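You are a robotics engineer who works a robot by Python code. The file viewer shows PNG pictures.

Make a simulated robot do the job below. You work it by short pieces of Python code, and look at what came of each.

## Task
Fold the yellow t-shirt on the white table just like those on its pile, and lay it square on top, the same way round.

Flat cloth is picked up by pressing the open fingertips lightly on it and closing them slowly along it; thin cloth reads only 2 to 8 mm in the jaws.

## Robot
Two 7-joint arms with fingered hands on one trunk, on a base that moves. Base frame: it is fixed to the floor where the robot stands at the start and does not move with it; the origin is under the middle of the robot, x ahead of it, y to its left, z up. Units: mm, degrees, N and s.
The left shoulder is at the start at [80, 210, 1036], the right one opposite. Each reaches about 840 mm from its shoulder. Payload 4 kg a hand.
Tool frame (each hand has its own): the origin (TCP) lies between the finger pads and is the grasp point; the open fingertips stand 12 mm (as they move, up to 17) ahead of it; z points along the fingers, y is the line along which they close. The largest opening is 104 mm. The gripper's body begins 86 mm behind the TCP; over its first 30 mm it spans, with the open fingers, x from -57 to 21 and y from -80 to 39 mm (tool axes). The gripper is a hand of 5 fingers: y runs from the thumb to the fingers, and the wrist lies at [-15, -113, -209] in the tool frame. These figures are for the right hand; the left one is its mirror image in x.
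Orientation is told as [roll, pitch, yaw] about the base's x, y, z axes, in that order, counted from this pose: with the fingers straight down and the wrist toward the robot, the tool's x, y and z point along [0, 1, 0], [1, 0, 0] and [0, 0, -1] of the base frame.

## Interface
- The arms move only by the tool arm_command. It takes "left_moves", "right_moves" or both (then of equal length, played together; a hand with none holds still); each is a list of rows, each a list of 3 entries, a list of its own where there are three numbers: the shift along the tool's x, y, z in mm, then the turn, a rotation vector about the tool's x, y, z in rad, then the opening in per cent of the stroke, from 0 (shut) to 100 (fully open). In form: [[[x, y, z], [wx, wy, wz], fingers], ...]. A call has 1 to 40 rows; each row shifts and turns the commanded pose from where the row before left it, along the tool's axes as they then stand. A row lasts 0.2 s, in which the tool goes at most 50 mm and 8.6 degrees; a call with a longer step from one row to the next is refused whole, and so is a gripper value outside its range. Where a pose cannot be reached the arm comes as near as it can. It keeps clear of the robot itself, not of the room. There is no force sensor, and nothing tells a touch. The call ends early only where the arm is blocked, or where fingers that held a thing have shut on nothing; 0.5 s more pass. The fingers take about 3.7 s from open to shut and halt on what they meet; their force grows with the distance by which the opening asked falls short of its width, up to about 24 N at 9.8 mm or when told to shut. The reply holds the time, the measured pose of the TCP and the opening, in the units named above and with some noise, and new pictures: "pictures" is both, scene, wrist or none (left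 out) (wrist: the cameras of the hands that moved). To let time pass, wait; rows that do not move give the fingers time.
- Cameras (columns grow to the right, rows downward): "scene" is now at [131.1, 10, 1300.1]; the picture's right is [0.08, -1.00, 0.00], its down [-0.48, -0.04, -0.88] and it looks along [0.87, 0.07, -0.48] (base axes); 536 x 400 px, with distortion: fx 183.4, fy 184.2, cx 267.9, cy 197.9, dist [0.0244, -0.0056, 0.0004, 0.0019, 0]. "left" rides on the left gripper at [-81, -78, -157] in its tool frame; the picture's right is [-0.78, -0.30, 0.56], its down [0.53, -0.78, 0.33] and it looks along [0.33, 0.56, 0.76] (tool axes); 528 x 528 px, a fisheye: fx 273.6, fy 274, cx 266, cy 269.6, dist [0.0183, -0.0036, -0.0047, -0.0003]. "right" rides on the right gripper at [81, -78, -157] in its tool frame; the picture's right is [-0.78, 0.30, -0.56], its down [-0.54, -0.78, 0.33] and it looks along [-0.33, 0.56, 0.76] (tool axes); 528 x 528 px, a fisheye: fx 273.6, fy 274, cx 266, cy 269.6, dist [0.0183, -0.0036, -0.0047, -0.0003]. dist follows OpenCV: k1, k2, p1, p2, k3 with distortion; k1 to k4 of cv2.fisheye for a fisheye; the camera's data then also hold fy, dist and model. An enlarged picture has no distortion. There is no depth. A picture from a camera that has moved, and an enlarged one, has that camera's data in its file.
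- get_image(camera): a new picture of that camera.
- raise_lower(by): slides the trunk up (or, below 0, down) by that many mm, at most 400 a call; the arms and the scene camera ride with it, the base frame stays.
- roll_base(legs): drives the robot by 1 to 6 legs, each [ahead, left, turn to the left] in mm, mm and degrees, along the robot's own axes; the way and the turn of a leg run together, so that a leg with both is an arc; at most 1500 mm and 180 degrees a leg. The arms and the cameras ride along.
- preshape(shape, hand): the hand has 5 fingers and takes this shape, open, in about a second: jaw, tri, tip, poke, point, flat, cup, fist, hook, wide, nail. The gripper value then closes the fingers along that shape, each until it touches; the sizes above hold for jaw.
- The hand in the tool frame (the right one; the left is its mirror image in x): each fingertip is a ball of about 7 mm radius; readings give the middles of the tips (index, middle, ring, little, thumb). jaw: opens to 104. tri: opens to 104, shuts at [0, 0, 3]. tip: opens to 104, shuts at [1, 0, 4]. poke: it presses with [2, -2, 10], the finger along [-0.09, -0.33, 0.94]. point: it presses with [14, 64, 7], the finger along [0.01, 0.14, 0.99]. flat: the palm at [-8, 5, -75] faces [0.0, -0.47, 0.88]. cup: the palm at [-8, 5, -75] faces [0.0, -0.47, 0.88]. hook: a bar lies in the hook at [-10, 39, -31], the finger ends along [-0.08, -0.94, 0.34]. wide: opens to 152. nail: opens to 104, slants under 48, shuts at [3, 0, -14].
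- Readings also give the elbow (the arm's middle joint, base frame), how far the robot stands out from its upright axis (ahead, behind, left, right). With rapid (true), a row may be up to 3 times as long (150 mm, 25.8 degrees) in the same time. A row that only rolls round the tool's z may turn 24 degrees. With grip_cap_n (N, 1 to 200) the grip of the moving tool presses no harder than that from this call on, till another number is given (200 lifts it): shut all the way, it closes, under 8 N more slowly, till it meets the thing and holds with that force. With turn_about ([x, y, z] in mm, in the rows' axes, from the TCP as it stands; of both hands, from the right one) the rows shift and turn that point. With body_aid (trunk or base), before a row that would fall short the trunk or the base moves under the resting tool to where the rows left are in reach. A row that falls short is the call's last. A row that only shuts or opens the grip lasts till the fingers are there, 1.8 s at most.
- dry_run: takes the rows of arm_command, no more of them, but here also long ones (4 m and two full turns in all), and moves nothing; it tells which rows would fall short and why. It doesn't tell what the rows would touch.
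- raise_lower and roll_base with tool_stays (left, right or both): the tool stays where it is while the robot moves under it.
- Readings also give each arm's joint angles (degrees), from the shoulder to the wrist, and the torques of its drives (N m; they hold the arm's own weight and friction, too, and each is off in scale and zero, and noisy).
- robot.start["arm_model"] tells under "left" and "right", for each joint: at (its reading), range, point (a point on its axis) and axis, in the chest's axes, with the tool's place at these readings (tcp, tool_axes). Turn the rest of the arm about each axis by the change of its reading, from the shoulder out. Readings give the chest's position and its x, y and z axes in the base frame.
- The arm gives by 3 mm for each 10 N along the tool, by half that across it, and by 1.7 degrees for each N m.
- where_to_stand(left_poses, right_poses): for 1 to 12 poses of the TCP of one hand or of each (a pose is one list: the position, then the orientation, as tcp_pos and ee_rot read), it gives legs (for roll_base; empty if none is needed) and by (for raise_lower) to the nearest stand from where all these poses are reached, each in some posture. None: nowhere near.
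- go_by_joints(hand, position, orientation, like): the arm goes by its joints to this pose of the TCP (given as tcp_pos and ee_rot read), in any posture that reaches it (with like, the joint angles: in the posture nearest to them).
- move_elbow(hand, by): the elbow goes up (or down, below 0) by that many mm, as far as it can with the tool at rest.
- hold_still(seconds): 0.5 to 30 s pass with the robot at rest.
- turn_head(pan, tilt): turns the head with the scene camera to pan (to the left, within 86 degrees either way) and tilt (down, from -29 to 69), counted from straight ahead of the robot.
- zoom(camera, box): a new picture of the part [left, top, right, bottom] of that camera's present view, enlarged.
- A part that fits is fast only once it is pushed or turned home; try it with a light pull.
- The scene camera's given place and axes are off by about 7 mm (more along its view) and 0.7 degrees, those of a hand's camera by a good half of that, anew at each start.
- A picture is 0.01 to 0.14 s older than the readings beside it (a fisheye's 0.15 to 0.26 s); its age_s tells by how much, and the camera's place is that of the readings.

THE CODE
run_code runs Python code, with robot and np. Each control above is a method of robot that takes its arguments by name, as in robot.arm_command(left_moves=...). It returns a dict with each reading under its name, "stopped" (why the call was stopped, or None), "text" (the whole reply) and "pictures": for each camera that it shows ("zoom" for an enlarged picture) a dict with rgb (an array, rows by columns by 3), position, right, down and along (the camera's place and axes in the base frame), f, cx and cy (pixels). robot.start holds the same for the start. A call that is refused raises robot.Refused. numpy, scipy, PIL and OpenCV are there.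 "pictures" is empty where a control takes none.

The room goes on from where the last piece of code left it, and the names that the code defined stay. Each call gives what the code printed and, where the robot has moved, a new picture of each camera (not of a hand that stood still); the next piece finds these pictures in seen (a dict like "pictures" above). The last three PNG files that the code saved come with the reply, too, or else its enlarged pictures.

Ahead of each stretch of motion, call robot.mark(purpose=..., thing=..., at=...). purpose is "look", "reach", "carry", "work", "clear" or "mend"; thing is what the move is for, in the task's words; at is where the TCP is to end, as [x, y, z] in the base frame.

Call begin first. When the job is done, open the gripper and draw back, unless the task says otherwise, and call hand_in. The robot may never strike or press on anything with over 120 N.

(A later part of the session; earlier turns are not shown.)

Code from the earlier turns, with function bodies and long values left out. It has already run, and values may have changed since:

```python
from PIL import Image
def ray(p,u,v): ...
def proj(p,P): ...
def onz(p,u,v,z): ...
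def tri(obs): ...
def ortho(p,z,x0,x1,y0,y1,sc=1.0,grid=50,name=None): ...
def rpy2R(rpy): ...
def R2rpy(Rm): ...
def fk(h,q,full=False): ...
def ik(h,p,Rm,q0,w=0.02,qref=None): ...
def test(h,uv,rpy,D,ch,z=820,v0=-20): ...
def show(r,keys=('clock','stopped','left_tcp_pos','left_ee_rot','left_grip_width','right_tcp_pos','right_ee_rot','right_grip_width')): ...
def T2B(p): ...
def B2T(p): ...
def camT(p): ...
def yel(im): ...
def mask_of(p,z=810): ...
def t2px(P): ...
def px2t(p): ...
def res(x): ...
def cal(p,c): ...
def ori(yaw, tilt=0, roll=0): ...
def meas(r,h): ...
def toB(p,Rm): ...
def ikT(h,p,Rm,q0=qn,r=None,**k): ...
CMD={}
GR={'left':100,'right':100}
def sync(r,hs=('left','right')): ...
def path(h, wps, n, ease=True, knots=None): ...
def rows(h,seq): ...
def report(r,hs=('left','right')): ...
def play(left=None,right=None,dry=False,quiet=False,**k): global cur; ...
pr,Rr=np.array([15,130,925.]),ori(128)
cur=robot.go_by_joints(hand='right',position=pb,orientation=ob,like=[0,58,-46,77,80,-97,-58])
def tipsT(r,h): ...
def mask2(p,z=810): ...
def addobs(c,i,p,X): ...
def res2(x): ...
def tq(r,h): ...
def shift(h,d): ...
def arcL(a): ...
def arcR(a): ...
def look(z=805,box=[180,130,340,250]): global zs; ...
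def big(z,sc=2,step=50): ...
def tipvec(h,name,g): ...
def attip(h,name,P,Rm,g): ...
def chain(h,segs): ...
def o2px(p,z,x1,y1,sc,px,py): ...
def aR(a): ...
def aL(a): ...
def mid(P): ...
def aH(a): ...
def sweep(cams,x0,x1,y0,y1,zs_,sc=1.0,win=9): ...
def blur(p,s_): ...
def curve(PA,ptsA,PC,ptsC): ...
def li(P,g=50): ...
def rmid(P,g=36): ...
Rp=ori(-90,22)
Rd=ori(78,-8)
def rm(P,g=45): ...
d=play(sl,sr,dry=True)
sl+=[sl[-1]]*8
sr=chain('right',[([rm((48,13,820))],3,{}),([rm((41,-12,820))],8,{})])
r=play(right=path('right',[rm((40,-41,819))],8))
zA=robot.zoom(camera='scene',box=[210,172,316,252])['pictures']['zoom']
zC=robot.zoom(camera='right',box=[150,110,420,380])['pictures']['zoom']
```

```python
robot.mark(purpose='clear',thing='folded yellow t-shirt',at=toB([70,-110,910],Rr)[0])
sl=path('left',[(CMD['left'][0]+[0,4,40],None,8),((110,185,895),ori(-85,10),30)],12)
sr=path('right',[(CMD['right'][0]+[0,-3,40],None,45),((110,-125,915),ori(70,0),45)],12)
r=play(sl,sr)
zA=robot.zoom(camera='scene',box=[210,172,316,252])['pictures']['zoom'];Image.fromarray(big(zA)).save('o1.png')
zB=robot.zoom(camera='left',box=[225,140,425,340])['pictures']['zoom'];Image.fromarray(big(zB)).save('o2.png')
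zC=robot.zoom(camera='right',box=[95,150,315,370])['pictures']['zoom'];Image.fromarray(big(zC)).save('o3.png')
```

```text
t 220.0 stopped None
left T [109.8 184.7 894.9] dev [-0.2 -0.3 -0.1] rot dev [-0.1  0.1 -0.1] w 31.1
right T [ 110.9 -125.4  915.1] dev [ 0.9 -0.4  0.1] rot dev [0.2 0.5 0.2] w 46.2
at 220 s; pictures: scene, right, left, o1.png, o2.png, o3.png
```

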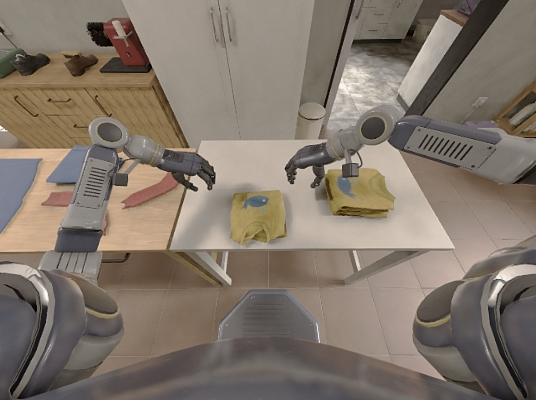

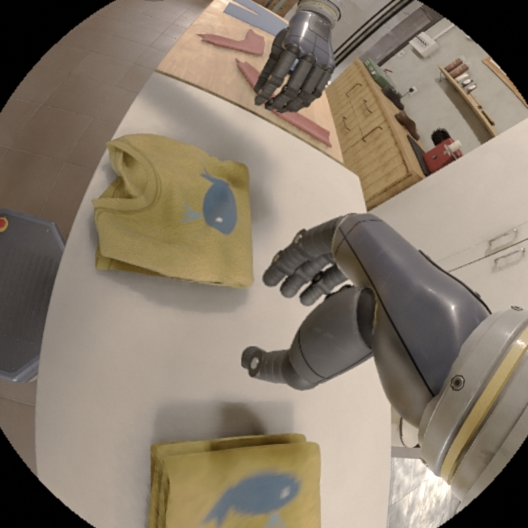

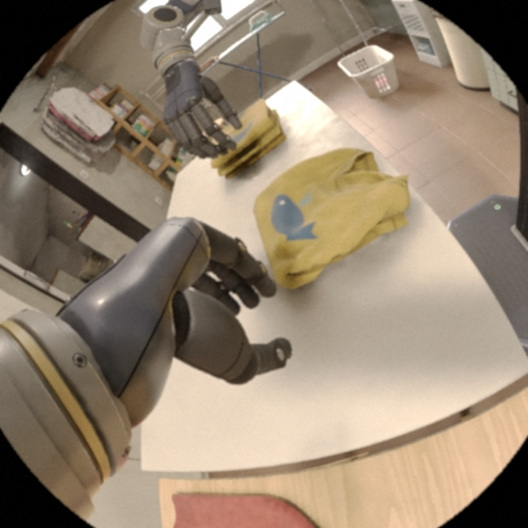

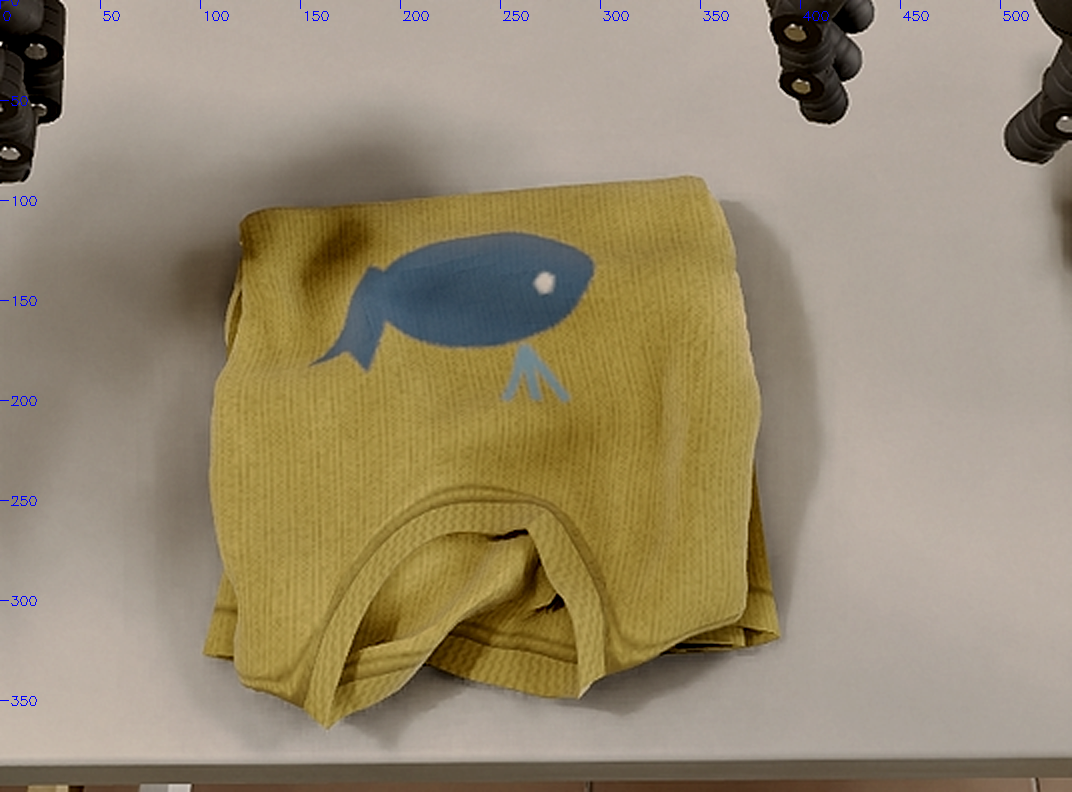

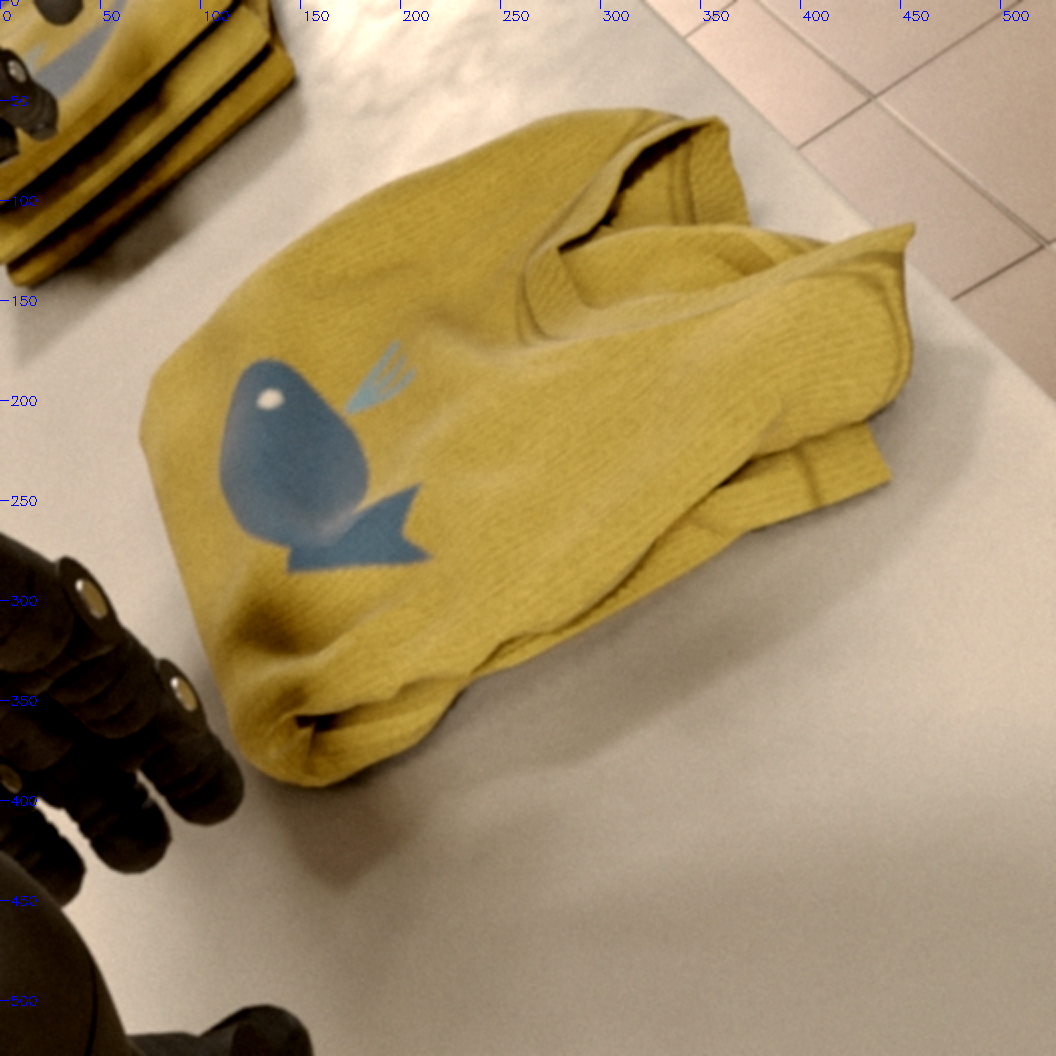

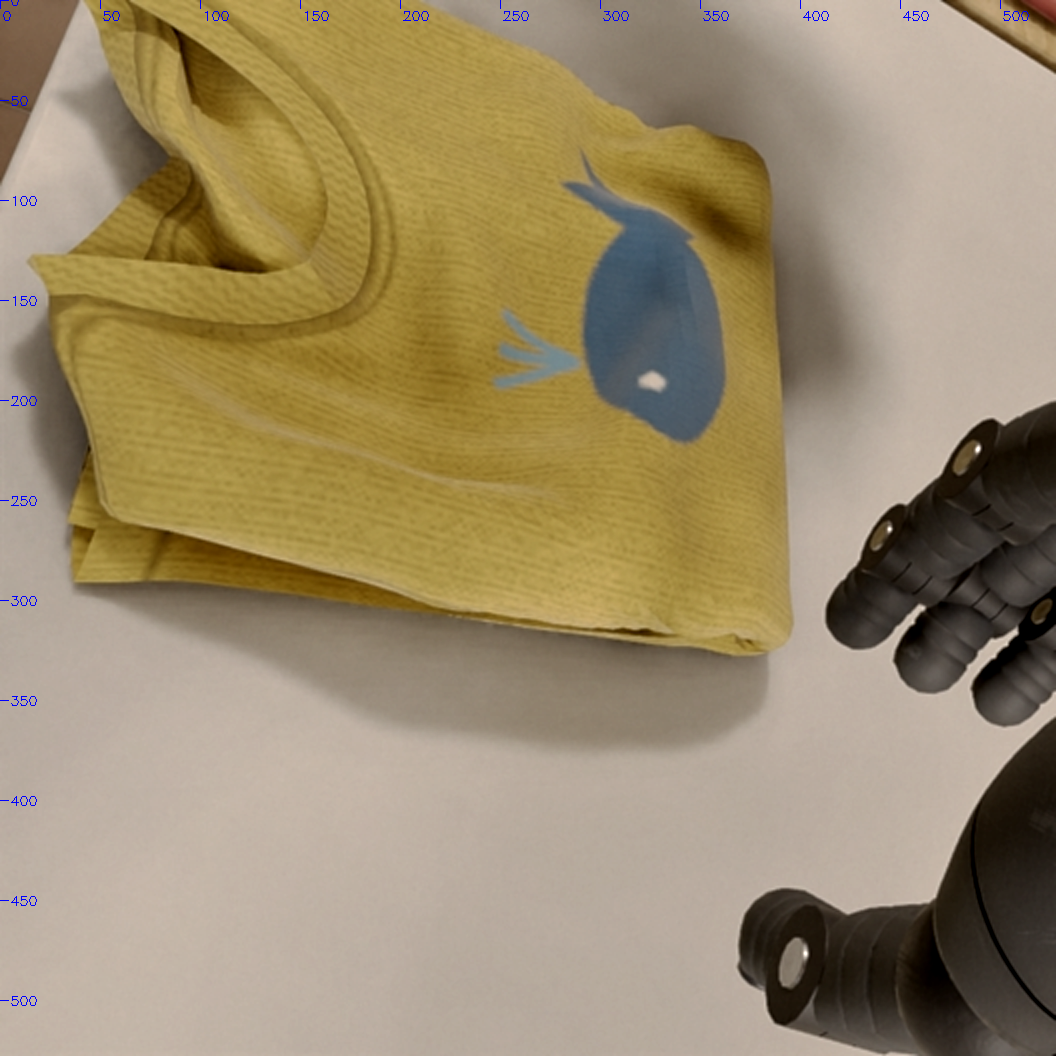

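```python
A_,B_,C_=cal(zA,'scene'),cal(zB,'left'),cal(zC,'right')
for n,a,b,c in [('eye',(272,142),(135,199),(326,190)),('spout base',(263,174),(173,207),(289,181)),('tail tip',(155,182),(216,279),(291,75)),('tail tip2',(183,186),(209,242),(281,91)),('tail root',(186,134),(144,285),(346,119)),('neck R',(291,348),(361,59),(15,129)),('neck L',(164,364),(457,112),None),('neckline kink',(264,264),(279,124),(153,131)),('hem R',(390,319),None,(38,290)),('hem L',(103,327),(445,241),None),('shoulder R',(371,308),None,(55,257)),('fold R',(350,92),(72,205),(392,315)),('fold L',(124,109),(128,345),(378,80))]:
    ob=[(P,*q) for P,q in((A_,a),(B_,b),(C_,c)) if q]
    if len(ob)>1:print(n,tri(ob))
Image.fromarray(ortho(A_,832,-70,200,-110,130,3.5,25)).save('o1.png')
print(cur['right_joint angles'],B2T(cur['right_elbow']),cur['left_joint angles'],B2T(cur['left_elbow']))
```

```text
eye (array([ 98.3,  -5.4, 836. ]), [0.3, 0.3, 0.5])
spout base (array([ 82.3,   1.5, 821.6]), [0.7, 0.4, 0.5])
tail tip (array([ 73.7,  72.6, 824.8]), [0.2, 0.4, 0.2])
tail tip2 (array([ 68.4,  53. , 829.9]), [0.4, 0.4, 0.1])
tail root (array([109.1,  53.7, 829.3]), [0.1, 0.1, 0.2])
neck R (array([-37.7, -17.9, 818.6]), [0.5, 0.5, 0.1])
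neck L (array([-49. ,  57.6, 822.2]), [0.2, 0.2])
neckline kink (array([ 12.8,  -0.6, 826.9]), [0.5, 0.3, 0.3])
hem R (array([-13. , -80.8, 800.7]), [0.1, 0.1])
hem L (array([-18.3, 100.8, 802.4]), [0.2, 0.2])
shoulder R (array([-10. , -68.2, 811.2]), [0.3, 0.3])
fold R (array([149.4, -61.2, 822.4]), [1.3, 1.1, 1.6])
fold L (array([124.8,  93. , 835.4]), [3.8, 2.8, 3.2])
[52.1, 95.0, -96.1, 102.3, 110.3, -49.1, -27.7] [ -92.90337727 -477.30594223 1163.        ] [58.0, 52.3, -57.1, 89.4, 92.6, -96.7, -61.8] [-149.5100786  395.3564675  943.       ]
at 220 s; pictures: o1.png
```

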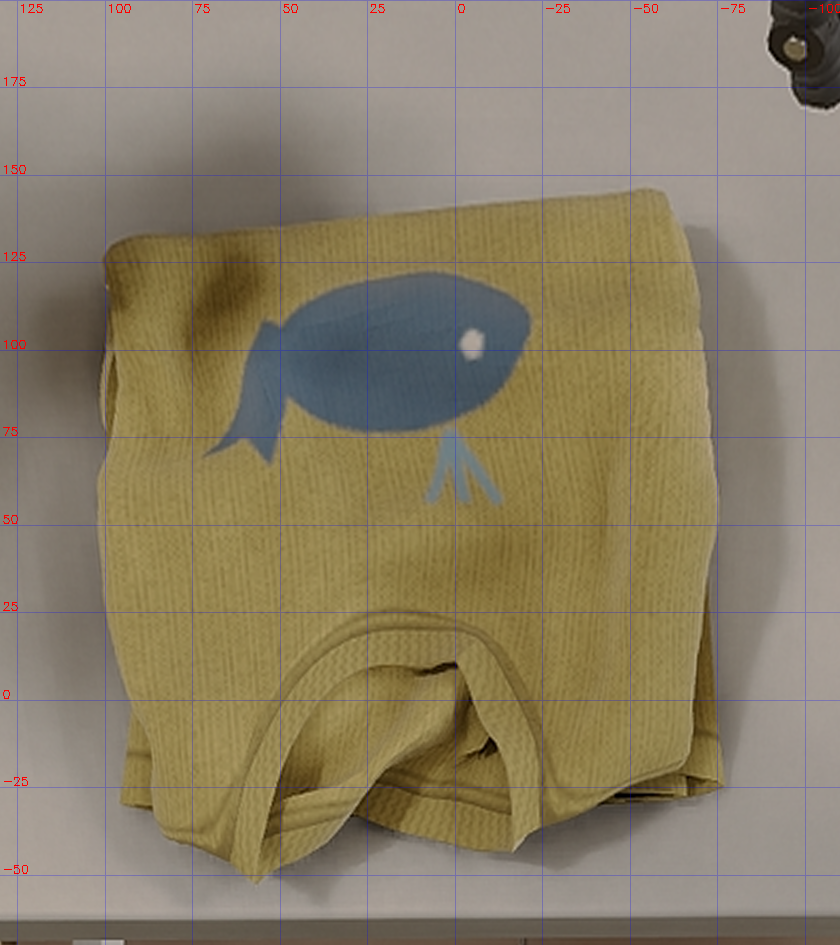

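```python
def ik_at(h,p,Rm,cen,q0):
    pc=np.array(p,float)-np.array(cen,float)
    q,e,a=ik(h,pc,Rm,q0);pts=fk(h,q,True)[2]
    return q,e,a,pts[3]+cen,pts[5]+cen
poses={'right':[((68,12,818),ori(3)),((142,-55,818),ori(91)),((192,0,822),ori(90,-7)),((192,-120,1040),ori(90,-10)),((192,-405,1040),ori(90,-15)),((192,-262,878),ori(90,-25))],
       'left':[((80,0,822),ori(-90,7)),((80,-120,1040),ori(-90,10)),((80,-405,1040),ori(-90,15)),((80,-262,878),ori(-90,25))]}
for cen in [(-336,-17,1136),(-336,-150,1136),(-336,-150,1216),(-336,-200,1196)]:
    print(cen)
    for h in poses:
        for p,Rm in poses[h]:
            q,e,a,el,wr=ik_at(h,p,Rm,np.array(cen,float),[35,65,-65,85,70,-70,-30])
            print('  ',h,p,q.round(),round(e,1),round(a,1),el.round(),wr.round())
```

```text
(-336, -17, 1136)
   right (68, 12, 818) [   9.   37.  -73.  107.    2. -100.   64.] 0.0 0.0 [ -89. -274.  892.] [ -45.   -9. 1027.]
   right (142, -55, 818) [ 30.  56. -70.  79.  81. -77. -52.] 0.0 0.0 [ -56. -368.  963.] [ 159. -168. 1027.]
   right (192, 0, 822) [ 12.  65. -67.  61.  79. -76. -49.] 0.0 0.0 [   0. -301. 1001.] [ 207.  -87. 1043.]
   right (192, -120, 1040) [  23.   87.  -55.   65.   93. -102.  -46.] 0.0 0.0 [  10. -361. 1110.] [ 207. -195. 1266.]
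   right (192, -405, 1040) [  46.   92.  -56.   46.   91. -115.  -84.] 0.0 0.0 [ -62. -456. 1137.] [ 207. -460. 1271.]
   right (192, -262, 878) [ 39.  74. -71.  70.  79. -96. -62.] 0.0 0.0 [ -47. -423. 1048.] [ 207. -276. 1116.]
   left (80, 0, 822) [ 40.  48. -76.  95.  80. -73. -47.] 0.0 0.0 [-103.  348.  932.] [  95.  138. 1016.]
   left (80, -120, 1040) [ 12.  77. -56.  89.  90. -78. -18.] 0.0 0.0 [  22.  268. 1061.] [  95.   28. 1226.]
   left (80, -405, 1040) [-37.  89. -56.  33.  82. -59. -28.] 0.0 0.0 [  -9.   24. 1118.] [  95. -241. 1213.]
   left (80, -262, 878) [ -3.  54. -63.  74.  80. -46. -37.] 0.0 0.0 [-21. 198. 952.] [  95.  -71. 1020.]
(-336, -150, 1136)
   right (68, 12, 818) [-19.  54. -69.  82.  13. -98.  81.] 0.0 0.0 [ -28. -300.  953.] [ -45.   -9. 1027.]
   right (142, -55, 818) [  8.  60. -68.  69.  78. -68. -41.] 0.0 0.0 [  -7. -414.  980.] [ 159. -168. 1027.]
   right (192, 0, 822) [-12.  70. -64.  41.  79. -69. -46.] 0.0 0.0 [  19. -321. 1027.] [ 207.  -87. 1043.]
   right (192, -120, 1040) [  4.  90. -58.  56.  89. -96. -38.] 0.0 0.0 [  39. -402. 1126.] [ 207. -195. 1266.]
   right (192, -405, 1040) [  38.   88.  -55.   62.   92. -111.  -62.] 0.0 0.0 [ -31. -557. 1116.] [ 207. -460. 1271.]
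   right (192, -262, 878) [ 22.  75. -71.  68.  78. -93. -47.] 0.0 0.0 [   2. -486. 1051.] [ 207. -276. 1116.]
   left (80, 0, 822) [ 60.  47. -74.  93.  87. -86. -65.] 0.0 0.0 [-168.  254.  928.] [  95.  138. 1016.]
   left (80, -120, 1040) [ 33.  73. -52.  97. 100. -88. -28.] 0.0 0.0 [ -29.  225. 1037.] [  95.   28. 1226.]
   left (80, -405, 1040) [-11.  80. -58.  70.  83. -66. -17.] 0.0 0.0 [  33.   19. 1076.] [  95. -241. 1213.]
   left (80, -262, 878) [ 23.  45. -67.  90.  84. -59. -45.] 0.0 0.0 [-75. 157. 920.] [  95.  -71. 1020.]
(-336, -150, 1216)
   right (68, 12, 818) [-20.  46. -72.  74.   7. -87.  83.] 0.0 0.0 [ -52. -309. 1004.] [ -45.   -9. 1027.]
   right (142, -55, 818) [  6.  53. -70.  61.  76. -61. -50.] 0.0 0.0 [ -26. -405. 1030.] [ 159. -168. 1027.]
   right (192, 0, 822) [-16.  64. -63.  31.  79. -62. -54.] 0.0 0.0 [   3. -305. 1079.] [ 207.  -87. 1043.]
   right (192, -120, 1040) [  7.  81. -62.  61.  85. -89. -40.] 0.0 0.0 [  32. -415. 1159.] [ 207. -195. 1266.]
   right (192, -405, 1040) [  41.   79.  -60.   67.   88. -104.  -65.] 0.0 0.0 [ -47. -565. 1150.] [ 207. -460. 1271.]
   right (192, -262, 878) [ 22.  67. -76.  65.  72. -85. -50.] 0.0 0.0 [ -11. -482. 1094.] [ 207. -276. 1116.]
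   left (80, 0, 822) [ 63.  41. -81.  85.  82. -80. -76.] 0.0 0.0 [-187.  239.  987.] [  95.  138. 1016.]
   left (80, -120, 1040) [ 37.  62. -61. 100.  93. -83. -36.] 0.0 0.0 [ -62.  229. 1066.] [  95.   28. 1226.]
   left (80, -405, 1040) [ -9.  70. -61.  72.  78. -59. -21.] 0.0 0.0 [  20.   30. 1108.] [  95. -241. 1213.]
   left (80, -262, 878) [ 24.  37. -69.  82.  84. -55. -59.] 0.0 0.0 [-107.  146.  972.] [  95.  -71. 1020.]
(-336, -200, 1196)
   right (68, 12, 818) [-29.  55. -71.  64.  14. -87.  87.] 0.0 0.0 [ -39. -309. 1018.] [ -45.   -9. 1027.]
   right (142, -55, 818) [ -3.  57. -68.  56.  77. -60. -46.] 0.0 0.0 [ -10. -417. 1028.] [ 159. -168. 1027.]
   right (192, 0, 822) [-27.  70. -59.  17.  80. -61. -57.] 0.0 0.0 [  -3. -298. 1086.] [ 207.  -87. 1043.]
   right (192, -120, 1040) [ -2.  84. -61.  53.  84. -88. -38.] 0.0 0.0 [  40. -421. 1158.] [ 207. -195. 1266.]
   right (192, -405, 1040) [  35.   81.  -59.   68.   89. -104.  -57.] 0.0 0.0 [ -27. -596. 1141.] [ 207. -460. 1271.]
   right (192, -262, 878) [ 14.  69. -74.  63.  73. -86. -45.] 0.0 0.0 [   7. -499. 1086.] [ 207. -276. 1116.]
   left (80, 0, 822) [ 67.  43. -76.  84.  85. -87. -80.] 0.0 0.0 [-196.  201.  974.] [  95.  138. 1016.]
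   left (80, -120, 1040) [ 43.  63. -57. 100.  98. -89. -39.] 0.0 0.0 [ -78.  200. 1051.] [  95.   28. 1226.]
   left (80, -405, 1040) [ -1.  70. -61.  80.  81. -64. -20.] 0.0 0.0 [  21.   21. 1087.] [  95. -241. 1213.]
   left (80, -262, 878) [ 34.  36. -70.  88.  85. -63. -60.] 0.0 0.0 [-127.  120.  951.] [  95.  -71. 1020.]
at 220 s; pictures: none, as the robot has not moved
```

```python
robot.mark(purpose='reach',thing='folded yellow t-shirt',at=toB([70,14,817],Rr)[0])
Rt=ori(3,1)
sr=path('right',[((85,-40,900),ori(32),62),((70,15,862),Rt,68),((70,15,818),Rt,68)],20)
full=sr+[x for x in chain('right',[([((70,15,818),Rt,68)],1,{})])]
d=play(right=sr,dry=True)
if 'every row is in reach' in d['text']:
    r=play(right=sr);print(tipsT(r,'right').round(1),tq(r,'right'))
    zC=robot.zoom(camera='right',box=[130,170,400,500])['pictures']['zoom']
```

```text
right_moves max step 14.2 5.2
every row is in reach
right fingertips at the last pose, as now bent (base frame): [[778.0, 204.0, 816.0], [784.0, 188.0, 816.0], [789.0, 171.0, 820.0], [794.0, 158.0, 832.0], [721.0, 181.0, 816.0]]
t 224.8 stopped None
right T [ 69.7  15.2 820.1] dev [-0.3  0.2  2.1] rot dev [0.1 0.4 0.2] w 71.2
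[[111.3  25.1 816.3]
 [112.3   6.3 817.1]
 [114.3 -10.5 820. ]
 [116.5 -24.5 834.2]
 [ 27.   13.1 816.8]] [-0.57 11.21  4.16 -0.05 -0.83 -0.26 -0.01]
at 225 s; pictures: scene, right, 287_zoom.png
```

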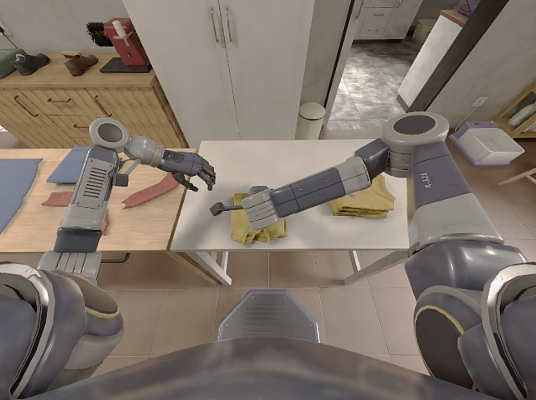

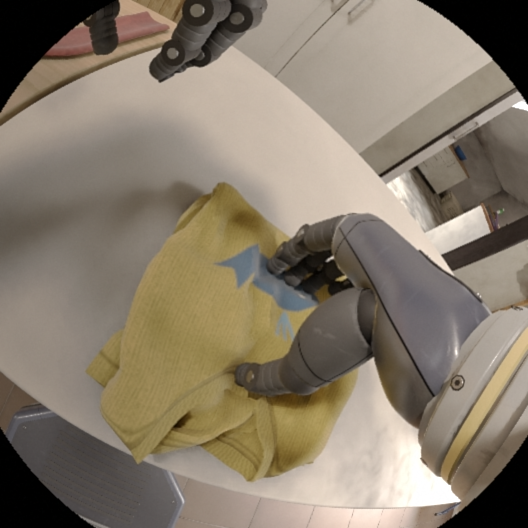

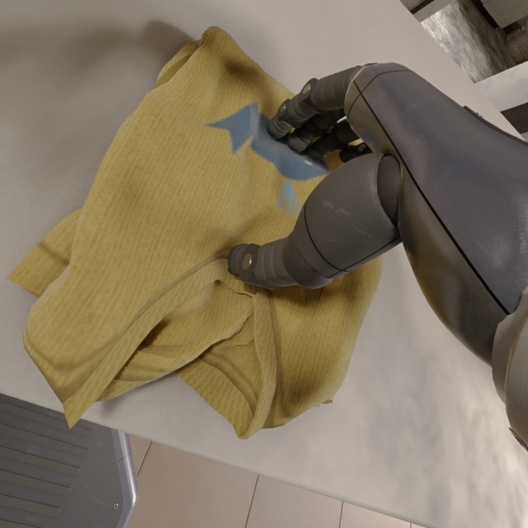

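```python
print(CMD,GR)
print(cur['text'])
p=robot.get_image(camera='scene')
z=robot.zoom(camera='scene',box=[210,140,410,260])
```

```text
{'left': (array([110., 185., 895.]), array([[ 0.9961947 ,  0.08583165,  0.01513444],
       [ 0.08715574, -0.98106026, -0.17298739],
       [ 0.        ,  0.17364818, -0.98480775]])), 'right': (array([ 70.,  15., 818.]), array([[-0.05233596,  0.99847744,  0.01742849],
       [ 0.99862953,  0.05232799,  0.00091339],
       [-0.        ,  0.01745241, -0.9998477 ]]))} {'left': np.float64(30.0), 'right': np.float64(68.0)}
clock: 224.8
left_tcp_pos: [751.5, 365.2, 895.0]
left_ee_rot: [-0.1, -10.1, -72.2]
left_grip_width: 31.1
left_shape: jaw
left_fingertips: [[-5.0, 22.6, 3.9], [11.3, 23.8, 4.5], [27.8, 23.1, 0.5], [43.8, 24.5, -11.9], [0.9, -24.6, 3.3]]
left_joint angles: [58.3, 52.4, -57.7, 89.4, 92.8, -96.3, -61.9]
left_joint torques: [-0.43, 9.73, 4.63, 4.09, 0.85, 0.61, -0.11]
left_elbow: [451.0, 513.0, 945.0]
right_tcp_pos: [750.5, 190.4, 820.1]
right_ee_rot: [0.1, -0.6, 16.1]
right_grip_width: 71.2
right_shape: jaw
right_fingertips: [[7.5, 42.1, 4.3], [-11.3, 42.0, 3.4], [-28.2, 43.1, 0.5], [-42.3, 44.7, -13.7], [0.2, -42.7, 2.9]]
right_joint angles: [6.5, 84.9, -110.3, 106.9, 41.1, -81.8, 108.5]
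right_joint torques: [-0.57, 11.21, 4.16, -0.05, -0.83, -0.26, -0.01]
right_elbow: [784.0, -107.0, 1116.0]
right joints allow a turn about the tool's z of: [90.0, -60.0]
trunk travel left (down, up): [-511.0, 329.0]
robot x, y, heading: [361.0, 65.8, 12.8]
stands out: [510.0, 270.0, 480.0, 320.0]
chest position: [362.3, 67.6, 1136.2]
chest axes: [[0.9755, 0.2199, -0.0024], [-0.2199, 0.9755, -0.0008], [0.0021, 0.0013, 1.0]]
head pan, tilt: [0.0, 55.9]
at 226 s; pictures: 290_zoom.png
```

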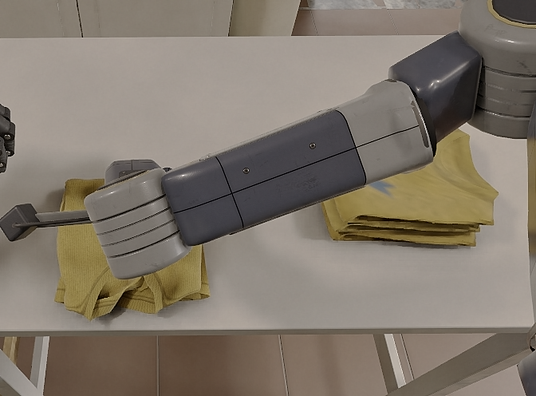

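```python
q=path('right',[((142.7,-55,818),ori(91,1),None)],24)
d=play(right=q,dry=True)
for i in range(0,24,4):
    print(q[i][0].round(),ikT('right',q[i][0],q[i][1],np.array(cur['right_joint angles'])))
im=cal(robot.get_image(camera='right')['pictures']['right'],'right')
Image.fromarray(im['rgb']).save('a.png')
```

```text
right_moves max step 5.6 4.9
every row is in reach
right fingertips at the last pose, as now bent (base frame): [[820.0, 177.0, 816.0], [838.0, 182.0, 815.0], [854.0, 186.0, 819.0], [869.0, 191.0, 832.0], [848.0, 95.0, 815.0]]
[ 71.  14. 818.] (array([   7.,   85., -111.,  107.,   40.,  -80.,  107.]), np.float64(0.0), np.float64(0.0), array([  36., -286., 1116.]), array([ -44.,  -11., 1025.]))
[ 81.   5. 818.] (array([  13.,   87., -114.,  109.,   39.,  -68.,   97.]), np.float64(0.0), np.float64(0.0), array([  28., -317., 1131.]), array([ -28.,  -42., 1025.]))
[ 94.  -9. 818.] (array([  21.,   93., -118.,  108.,   41.,  -48.,   81.]), np.float64(0.0), np.float64(0.0), array([  14., -352., 1161.]), array([   4.,  -84., 1025.]))
[110. -24. 818.] (array([  15.,  111., -138.,  102.,   38.,  -12.,   84.]), np.float64(0.0), np.float64(0.0), array([   4., -313., 1256.]), array([  50., -125., 1025.]))
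[126. -39. 818.] (array([ 37.,  70., -95.,  93.,  80., -50., -17.]), np.float64(0.0), np.float64(0.0), array([ -47., -416., 1034.]), array([ 100., -154., 1025.]))
[137. -50. 818.] (array([  16.,  108., -143.,   84.,    6.,   28.,   87.]), np.float64(0.0), np.float64(0.0), array([   6., -319., 1247.]), array([ 142., -168., 1025.]))
at 226 s; pictures: scene, a.png
```

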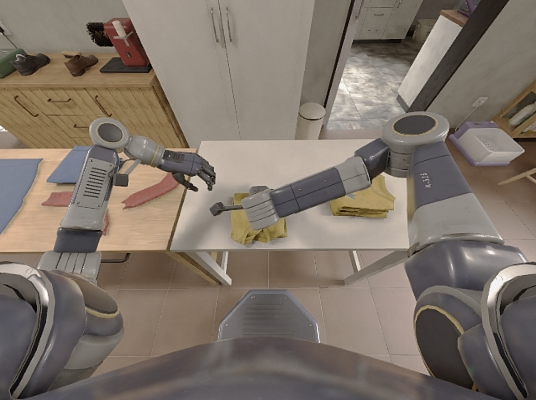

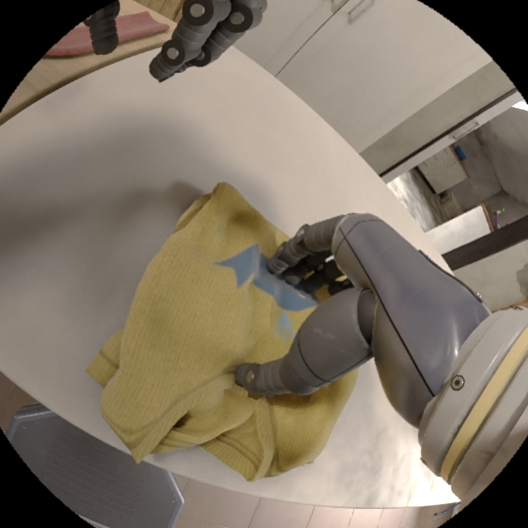

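```python
robot.mark(purpose='carry',thing='folded yellow t-shirt',at=toB((142.7,-55,818),ori(91,1))[0])
q=path('right',[((142.7,-55,818),ori(91,1),None)],24)
r=play(right=q[:10])
q_rest=q[10:]
print(tipsT(r,'right').round())
```

```text
t 228.4 stopped None
right T [ 98.1 -12.2 819.5] dev [-0.3  0.1  1.5] rot dev [0.1 0.5 0.1] w 72.0
[[127.  19. 816.]
 [139.   5. 816.]
 [149.  -8. 819.]
 [159. -19. 833.]
 [ 63. -39. 815.]]
at 228 s; pictures: scene, right
```

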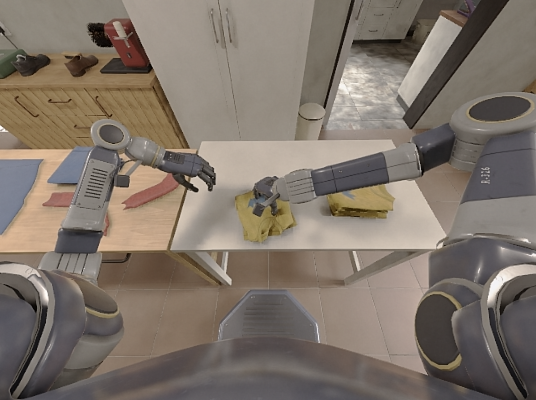

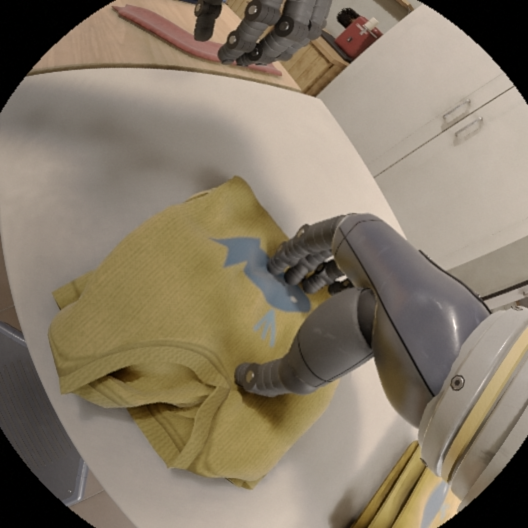

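```python
pr=cal(robot.get_image(camera='right')['pictures']['right'],'right')
o1=ortho(pr,820,-80,240,-200,140,2.4,50,'a.png')
zs=robot.zoom(camera='scene',box=[210,165,330,255])['pictures']['zoom']
Image.fromarray(big(zs)).save('b.png')
ortho(cal(zs,'scene'),820,-80,240,-200,140,2.4,50,'c.png')
```

```text
at 233 s; pictures: a.png, b.png, c.png
```

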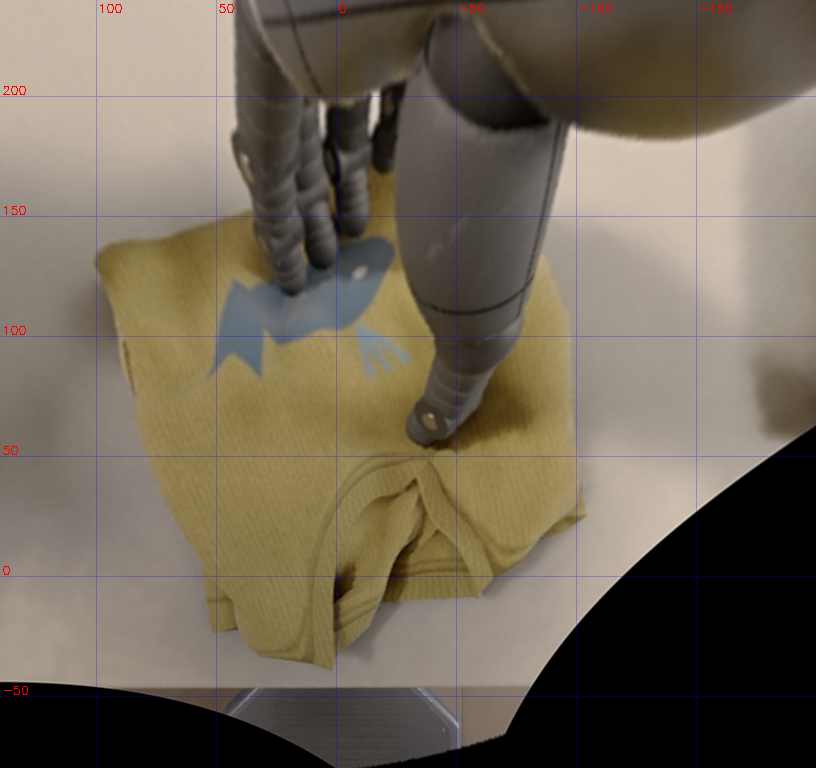

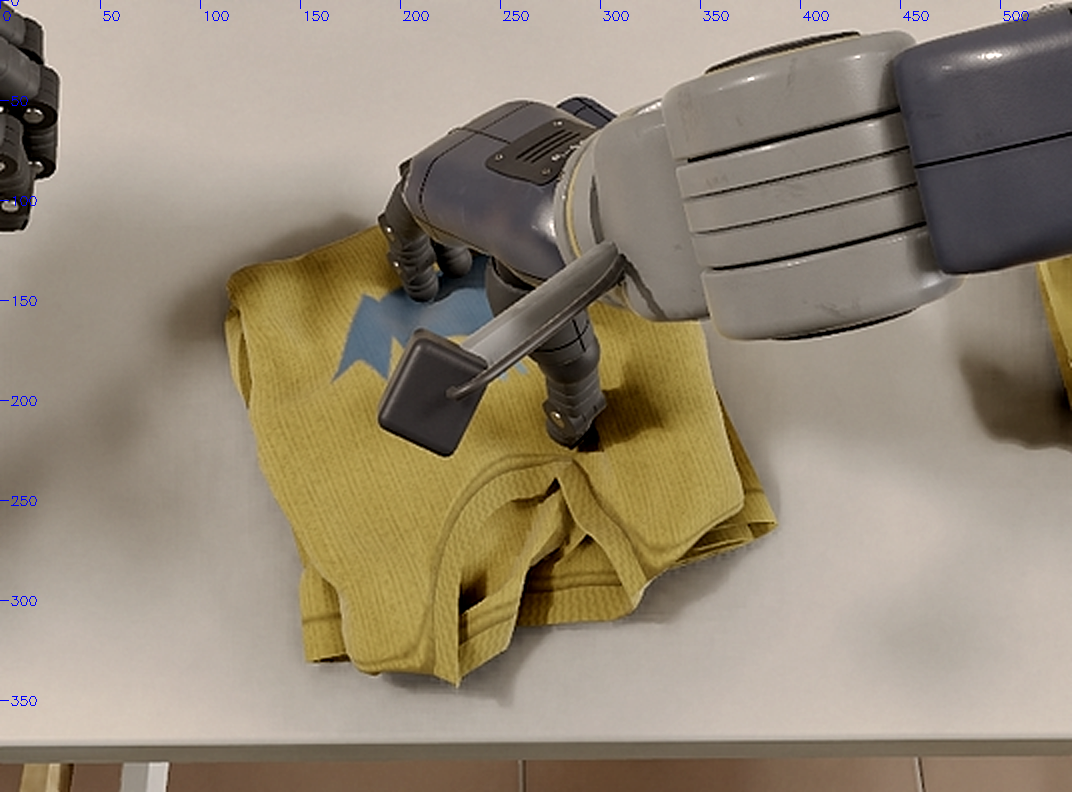

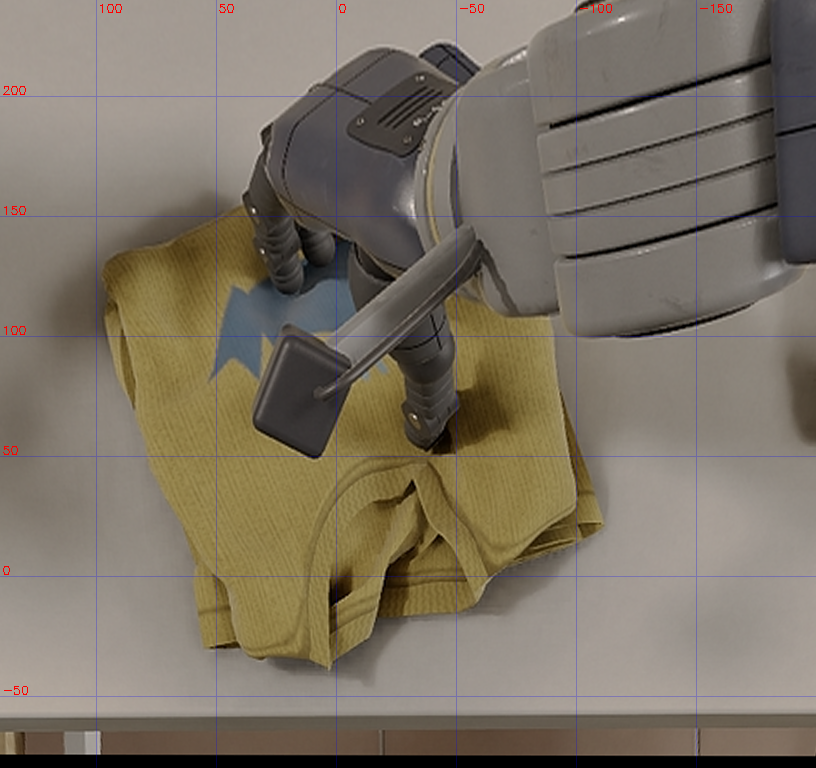

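```python
for h in ('left','right'):
    print(h,[j['range'] for j in robot.start['arm_model'][h]['joints']] if 'joints' in robot.start['arm_model'][h] else robot.start['arm_model'][h])
ql=np.array(cur['left_joint angles']);qr=np.array(cur['right_joint angles']);print(ql,qr)
for phi in (90,70):
  a=np.radians(phi);ax=np.array([np.cos(a),np.sin(a),0]);lf=np.array([-np.sin(a),np.cos(a),0])
  for uc,vn in((140,120),(130,170),(110,200)):
    c=np.array([uc,vn,813.])-15*ax
    print(phi,uc,vn,'L',*ikT('left',c+62*lf,ori(phi-180,7),ql),'R',*ikT('right',c-50*lf,ori(phi,-7),qr))
```

```text
left {'at': [56.94, 99.52, -36.54, 84.0, 75.68, -110.67, 21.86], 'range': [[-107.0, 107.0], [-66.0, 124.0], [-147.0, 147.0], [2.0, 147.0], [-164.0, 164.0], [-115.0, 115.0], [-172.0, 172.0]], 'point': [[77.2, 208.3, 70.6], [77.4, 208.4, 0.6], [125.8, 282.8, 15.7], [230.2, 465.0, 35.2], [266.3, 414.2, 110.9], [363.9, 343.1, 275.3], [406.2, 343.2, 219.6]], 'axis': [[-0.0025, -0.0015, 1.0], [0.8381, -0.5455, 0.0013], [-0.5376, -0.8263, -0.1681], [0.7286, -0.3549, -0.5859], [-0.4783, 0.3487, -0.806], [-0.2948, -0.9283, -0.2266], [-0.6052, -0.0022, 0.7961]], 'slides': [False, False, False, False, False, False, False], 'tcp': [478.2, 328.6, 66.5], 'tool_axes': [[-0.0017, 1.0, 0.0014], [1.0, 0.0017, 0.0042], [0.0042, 0.0014, -1.0]]}
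right {'at': [-52.17, 98.38, 33.3, 86.63, -72.33, -115.39, -25.38], 'range': [[-107.0, 107.0], [-66.0, 124.0], [-147.0, 147.0], [2.0, 147.0], [-164.0, 164.0], [-115.0, 115.0], [-172.0, 172.0]], 'point': [[77.2, -211.7, 70.0], [77.4, -211.6, 0.0], [132.0, -141.3, 13.3], [252.2, 31.4, 28.0], [278.1, -21.9, 106.1], [358.1, -100.9, 276.3], [400.3, -100.9, 220.5]], 'axis': [[0.0025, 0.0015, -1.0], [0.7898, -0.6134, 0.0011], [0.6064, 0.7812, 0.1485], [0.7106, -0.4486, -0.5421], [0.3919, -0.3875, 0.8344], [-0.3411, -0.9035, -0.2594], [0.6039, 0.0009, -0.7971]], 'slides': [False, False, False, False, False, False, False], 'tcp': [472.1, -85.7, 67.4], 'tool_axes': [[-0.0005, 1.0, 0.0007], [1.0, 0.0005, 0.0026], [0.0026, 0.0007, -1.0]]}
[ 58.4  52.  -57.9  89.3  92.5 -96.1 -62.3] [  23.2   93.  -117.8  107.3   42.9  -42.6   73.4]
90 140 120 L [ 56.  40. -70.  94.  80. -88. -64.] 0.0 0.0 [-167.  357.  908.] [  93.  243. 1007.] R [ -5.  74. -82.  46.  94. -63. -45.] 0.0 0.0 [  29. -225. 1055.] [ 205.   18. 1034.]
90 130 170 L [ 64.  41. -69.  94.  82. -93. -70.] 0.0 0.0 [-191.  369.  908.] [  83.  293. 1007.] R [-14.  75. -80.  39.  93. -62. -44.] 0.0 0.0 [  26. -180. 1058.] [ 195.   68. 1034.]
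90 110 200 L [ 71.  39. -70.  96.  83. -97. -73.] 0.0 0.0 [-215.  372.  904.] [  63.  323. 1007.] R [-18.  75. -81.  38.  93. -60. -40.] 0.0 0.0 [  22. -160. 1060.] [ 175.   98. 1034.]
70 140 120 L [ 49.  48. -68.  83.  89. -98. -82.] 0.0 0.0 [-130.  367.  933.] [ 138.  252. 1007.] R [  3.  77. -93.  61.  87. -52. -13.] 0.0 0.0 [  33. -265. 1075.] [ 166.    2. 1034.]
70 130 170 L [  57.   48.  -68.   83.   90. -103.  -87.] 0.0 0.0 [-153.  382.  934.] [ 128.  302. 1007.] R [ -6.  78. -92.  55.  86. -52. -10.] 0.0 0.0 [  35. -220. 1076.] [ 156.   52. 1034.]
70 110 200 L [  63.   47.  -69.   85.   90. -106.  -90.] 0.0 0.0 [-177.  390.  931.] [ 108.  332. 1007.] R [-10.  78. -93.  55.  85. -51.  -5.] 0.0 0.0 [  34. -197. 1080.] [ 136.   82. 1034.]
at 233 s; pictures: none, as the robot has not moved
```

```python
def arc(p0,psi0,psi1,lag,L,s,n):
    t=np.arange(0,n*10+1)/(n*10); e=0.35*t+0.65*(3*t**2-2*t**3)
    psi=psi0+(psi1-psi0)*e**1.15; S=s*(1-(1-e)**1.3)
    P=[np.array(p0,float)]
    for i in range(1,len(t)):
        a=np.radians(psi[i]-lag)
        P.append(P[-1]+L*np.radians(psi[i]-psi[i-1])*np.array([-np.sin(a),np.cos(a),0])+(S[i]-S[i-1])*np.array([np.cos(a),np.sin(a),0]))
    return [(P[i],ori(psi[i],1),GR['right']) for i in range(10,len(t),10)]
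psi0=np.degrees(np.arctan2(CMD['right'][1][1,1],CMD['right'][1][0,1]));print(psi0)
q=arc(CMD['right'][0],psi0,90,14,105,80,20)
print(q[-1][0])
d=play(right=q,dry=True)
if 'every row is in reach' in d['text']:
    robot.mark(purpose='carry',thing='folded yellow t-shirt',at=toB(q[-1][0],q[-1][1])[0])
    r=play(right=q[:10]);q_rest=q[10:]
    print(tipsT(r,'right').round())
    pr=cal(robot.get_image(camera='right')['pictures']['right'],'right')
    o1=ortho(pr,820,-80,240,-140,220,2.4,50,'a.png')
```

```text
37.349537037037024
[ 82.58285145 101.94268364 818.        ]
right_moves max step 8.7 3.7
every row is in reach
right fingertips at the last pose, as now bent (base frame): [[727.0, 317.0, 817.0], [745.0, 322.0, 817.0], [761.0, 325.0, 821.0], [776.0, 329.0, 833.0], [754.0, 234.0, 816.0]]
t 239.3 stopped None
right T [113.1  49.8 819.7] dev [0.6 0.5 1.7] rot dev [ 0.2  0.5 -0.2] w 72.0
[[129.  89. 816.]
 [144.  82. 816.]
 [159.  74. 820.]
 [172.  68. 834.]
 [ 91.  11. 815.]]
at 240 s; pictures: scene, right, a.png
```

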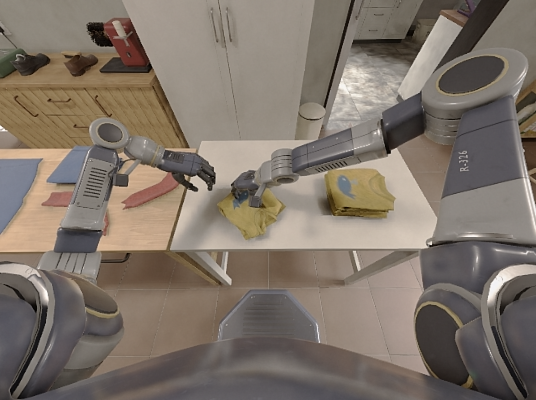

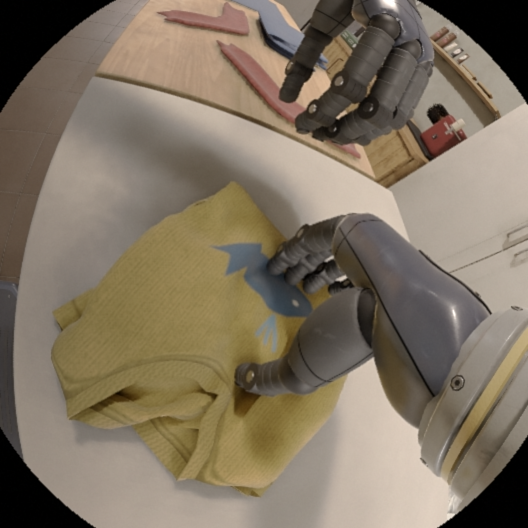

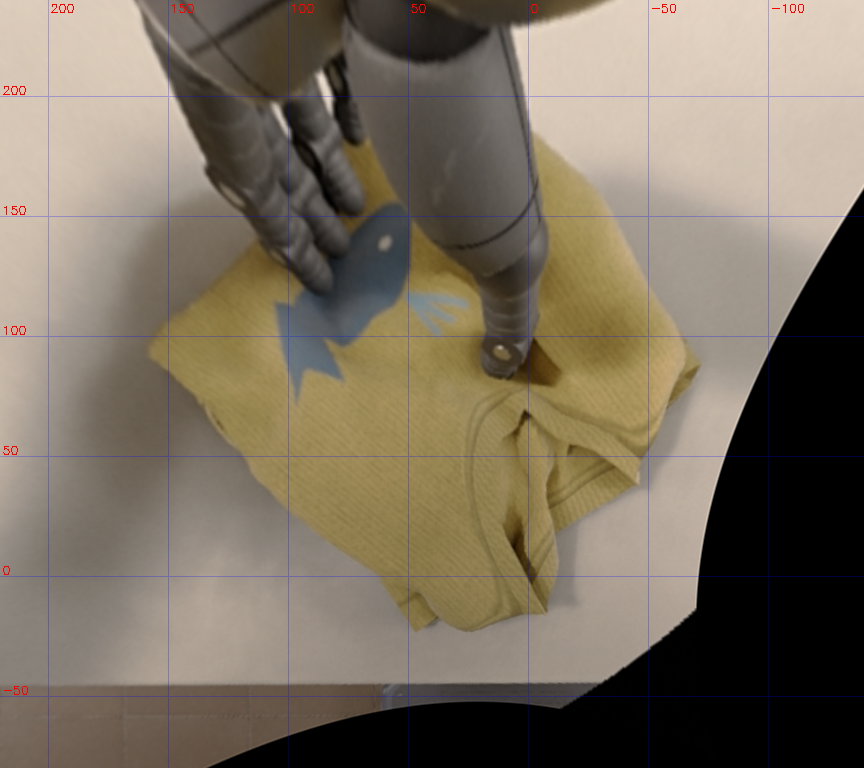

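```python
psi0=np.degrees(np.arctan2(CMD['right'][1][1,1],CMD['right'][1][0,1]));print(psi0)
q=arc(CMD['right'][0],psi0,98,19,85,35,14)
pe,Re,_=q[-1]
f=pe+Re@np.array([-6,42,0.])
for t in (0.15,0.45,0.8,1.0):
    Rn=ori(98-14*t,1);q.append((f-Rn@np.array([-6,42,0.]),Rn,GR['right']))
print(q[13][0],q[-1][0])
l=path('left',[((35,262,905),ori(-100,7),62)],10);l+=[l[-1]]*(len(q)-len(l))
d=play(left=l,right=q,dry=True)
if 'every row is in reach' in d['text']:
    robot.mark(purpose='carry',thing='folded yellow t-shirt',at=toB(q[-1][0],q[-1][1])[0])
    r=play(left=l,right=q)
    print(tipsT(r,'right').round())
    pr=cal(robot.get_image(camera='right')['pictures']['right'],'right')
    o1=ortho(pr,820,-80,240,-100,260,2.4,50,'a.png')
    pl=cal(robot.get_image(camera='left')['pictures']['left'],'left')
    o1=ortho(pl,820,-80,240,-100,260,2.4,50,'b.png')
    zs=robot.zoom(camera='scene',box=[180,165,300,255])['pictures']['zoom']
    ortho(cal(zs,'scene'),820,-80,240,-100,260,2.4,50,'c.png')
```

```text
61.07516408805941
[ 84.32773713 104.53811106 818.        ] [ 74.06830738 105.82168694 818.        ]
left_moves max step 14.2 2.0
right_moves max step 6.4 4.9
every row is in reach
left fingertips at the last pose, as now bent (base frame): [[657.0, 400.0, 904.0], [674.0, 401.0, 904.0], [691.0, 402.0, 908.0], [706.0, 402.0, 920.0], [660.0, 447.0, 899.0]]
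right fingertips at the last pose, as now bent (base frame): [[723.0, 320.0, 817.0], [740.0, 323.0, 817.0], [757.0, 325.0, 820.0], [772.0, 328.0, 833.0], [740.0, 235.0, 816.0]]
t 246.5 stopped None
left T [ 35.3 263.  904.8] dev [ 0.3  1.  -0.2] rot dev [-0.3 -0.  -0.1] w 64.0
right T [ 74.6 104.9 819.3] dev [ 0.5 -0.9  1.3] rot dev [0.1 0.4 0. ] w 72.0
[[ 74. 147. 816.]
 [ 91. 147. 816.]
 [107. 145. 819.]
 [121. 145. 834.]
 [ 70.  61. 815.]]
at 247 s; pictures: scene, right, left, a.png, b.png, c.png
```

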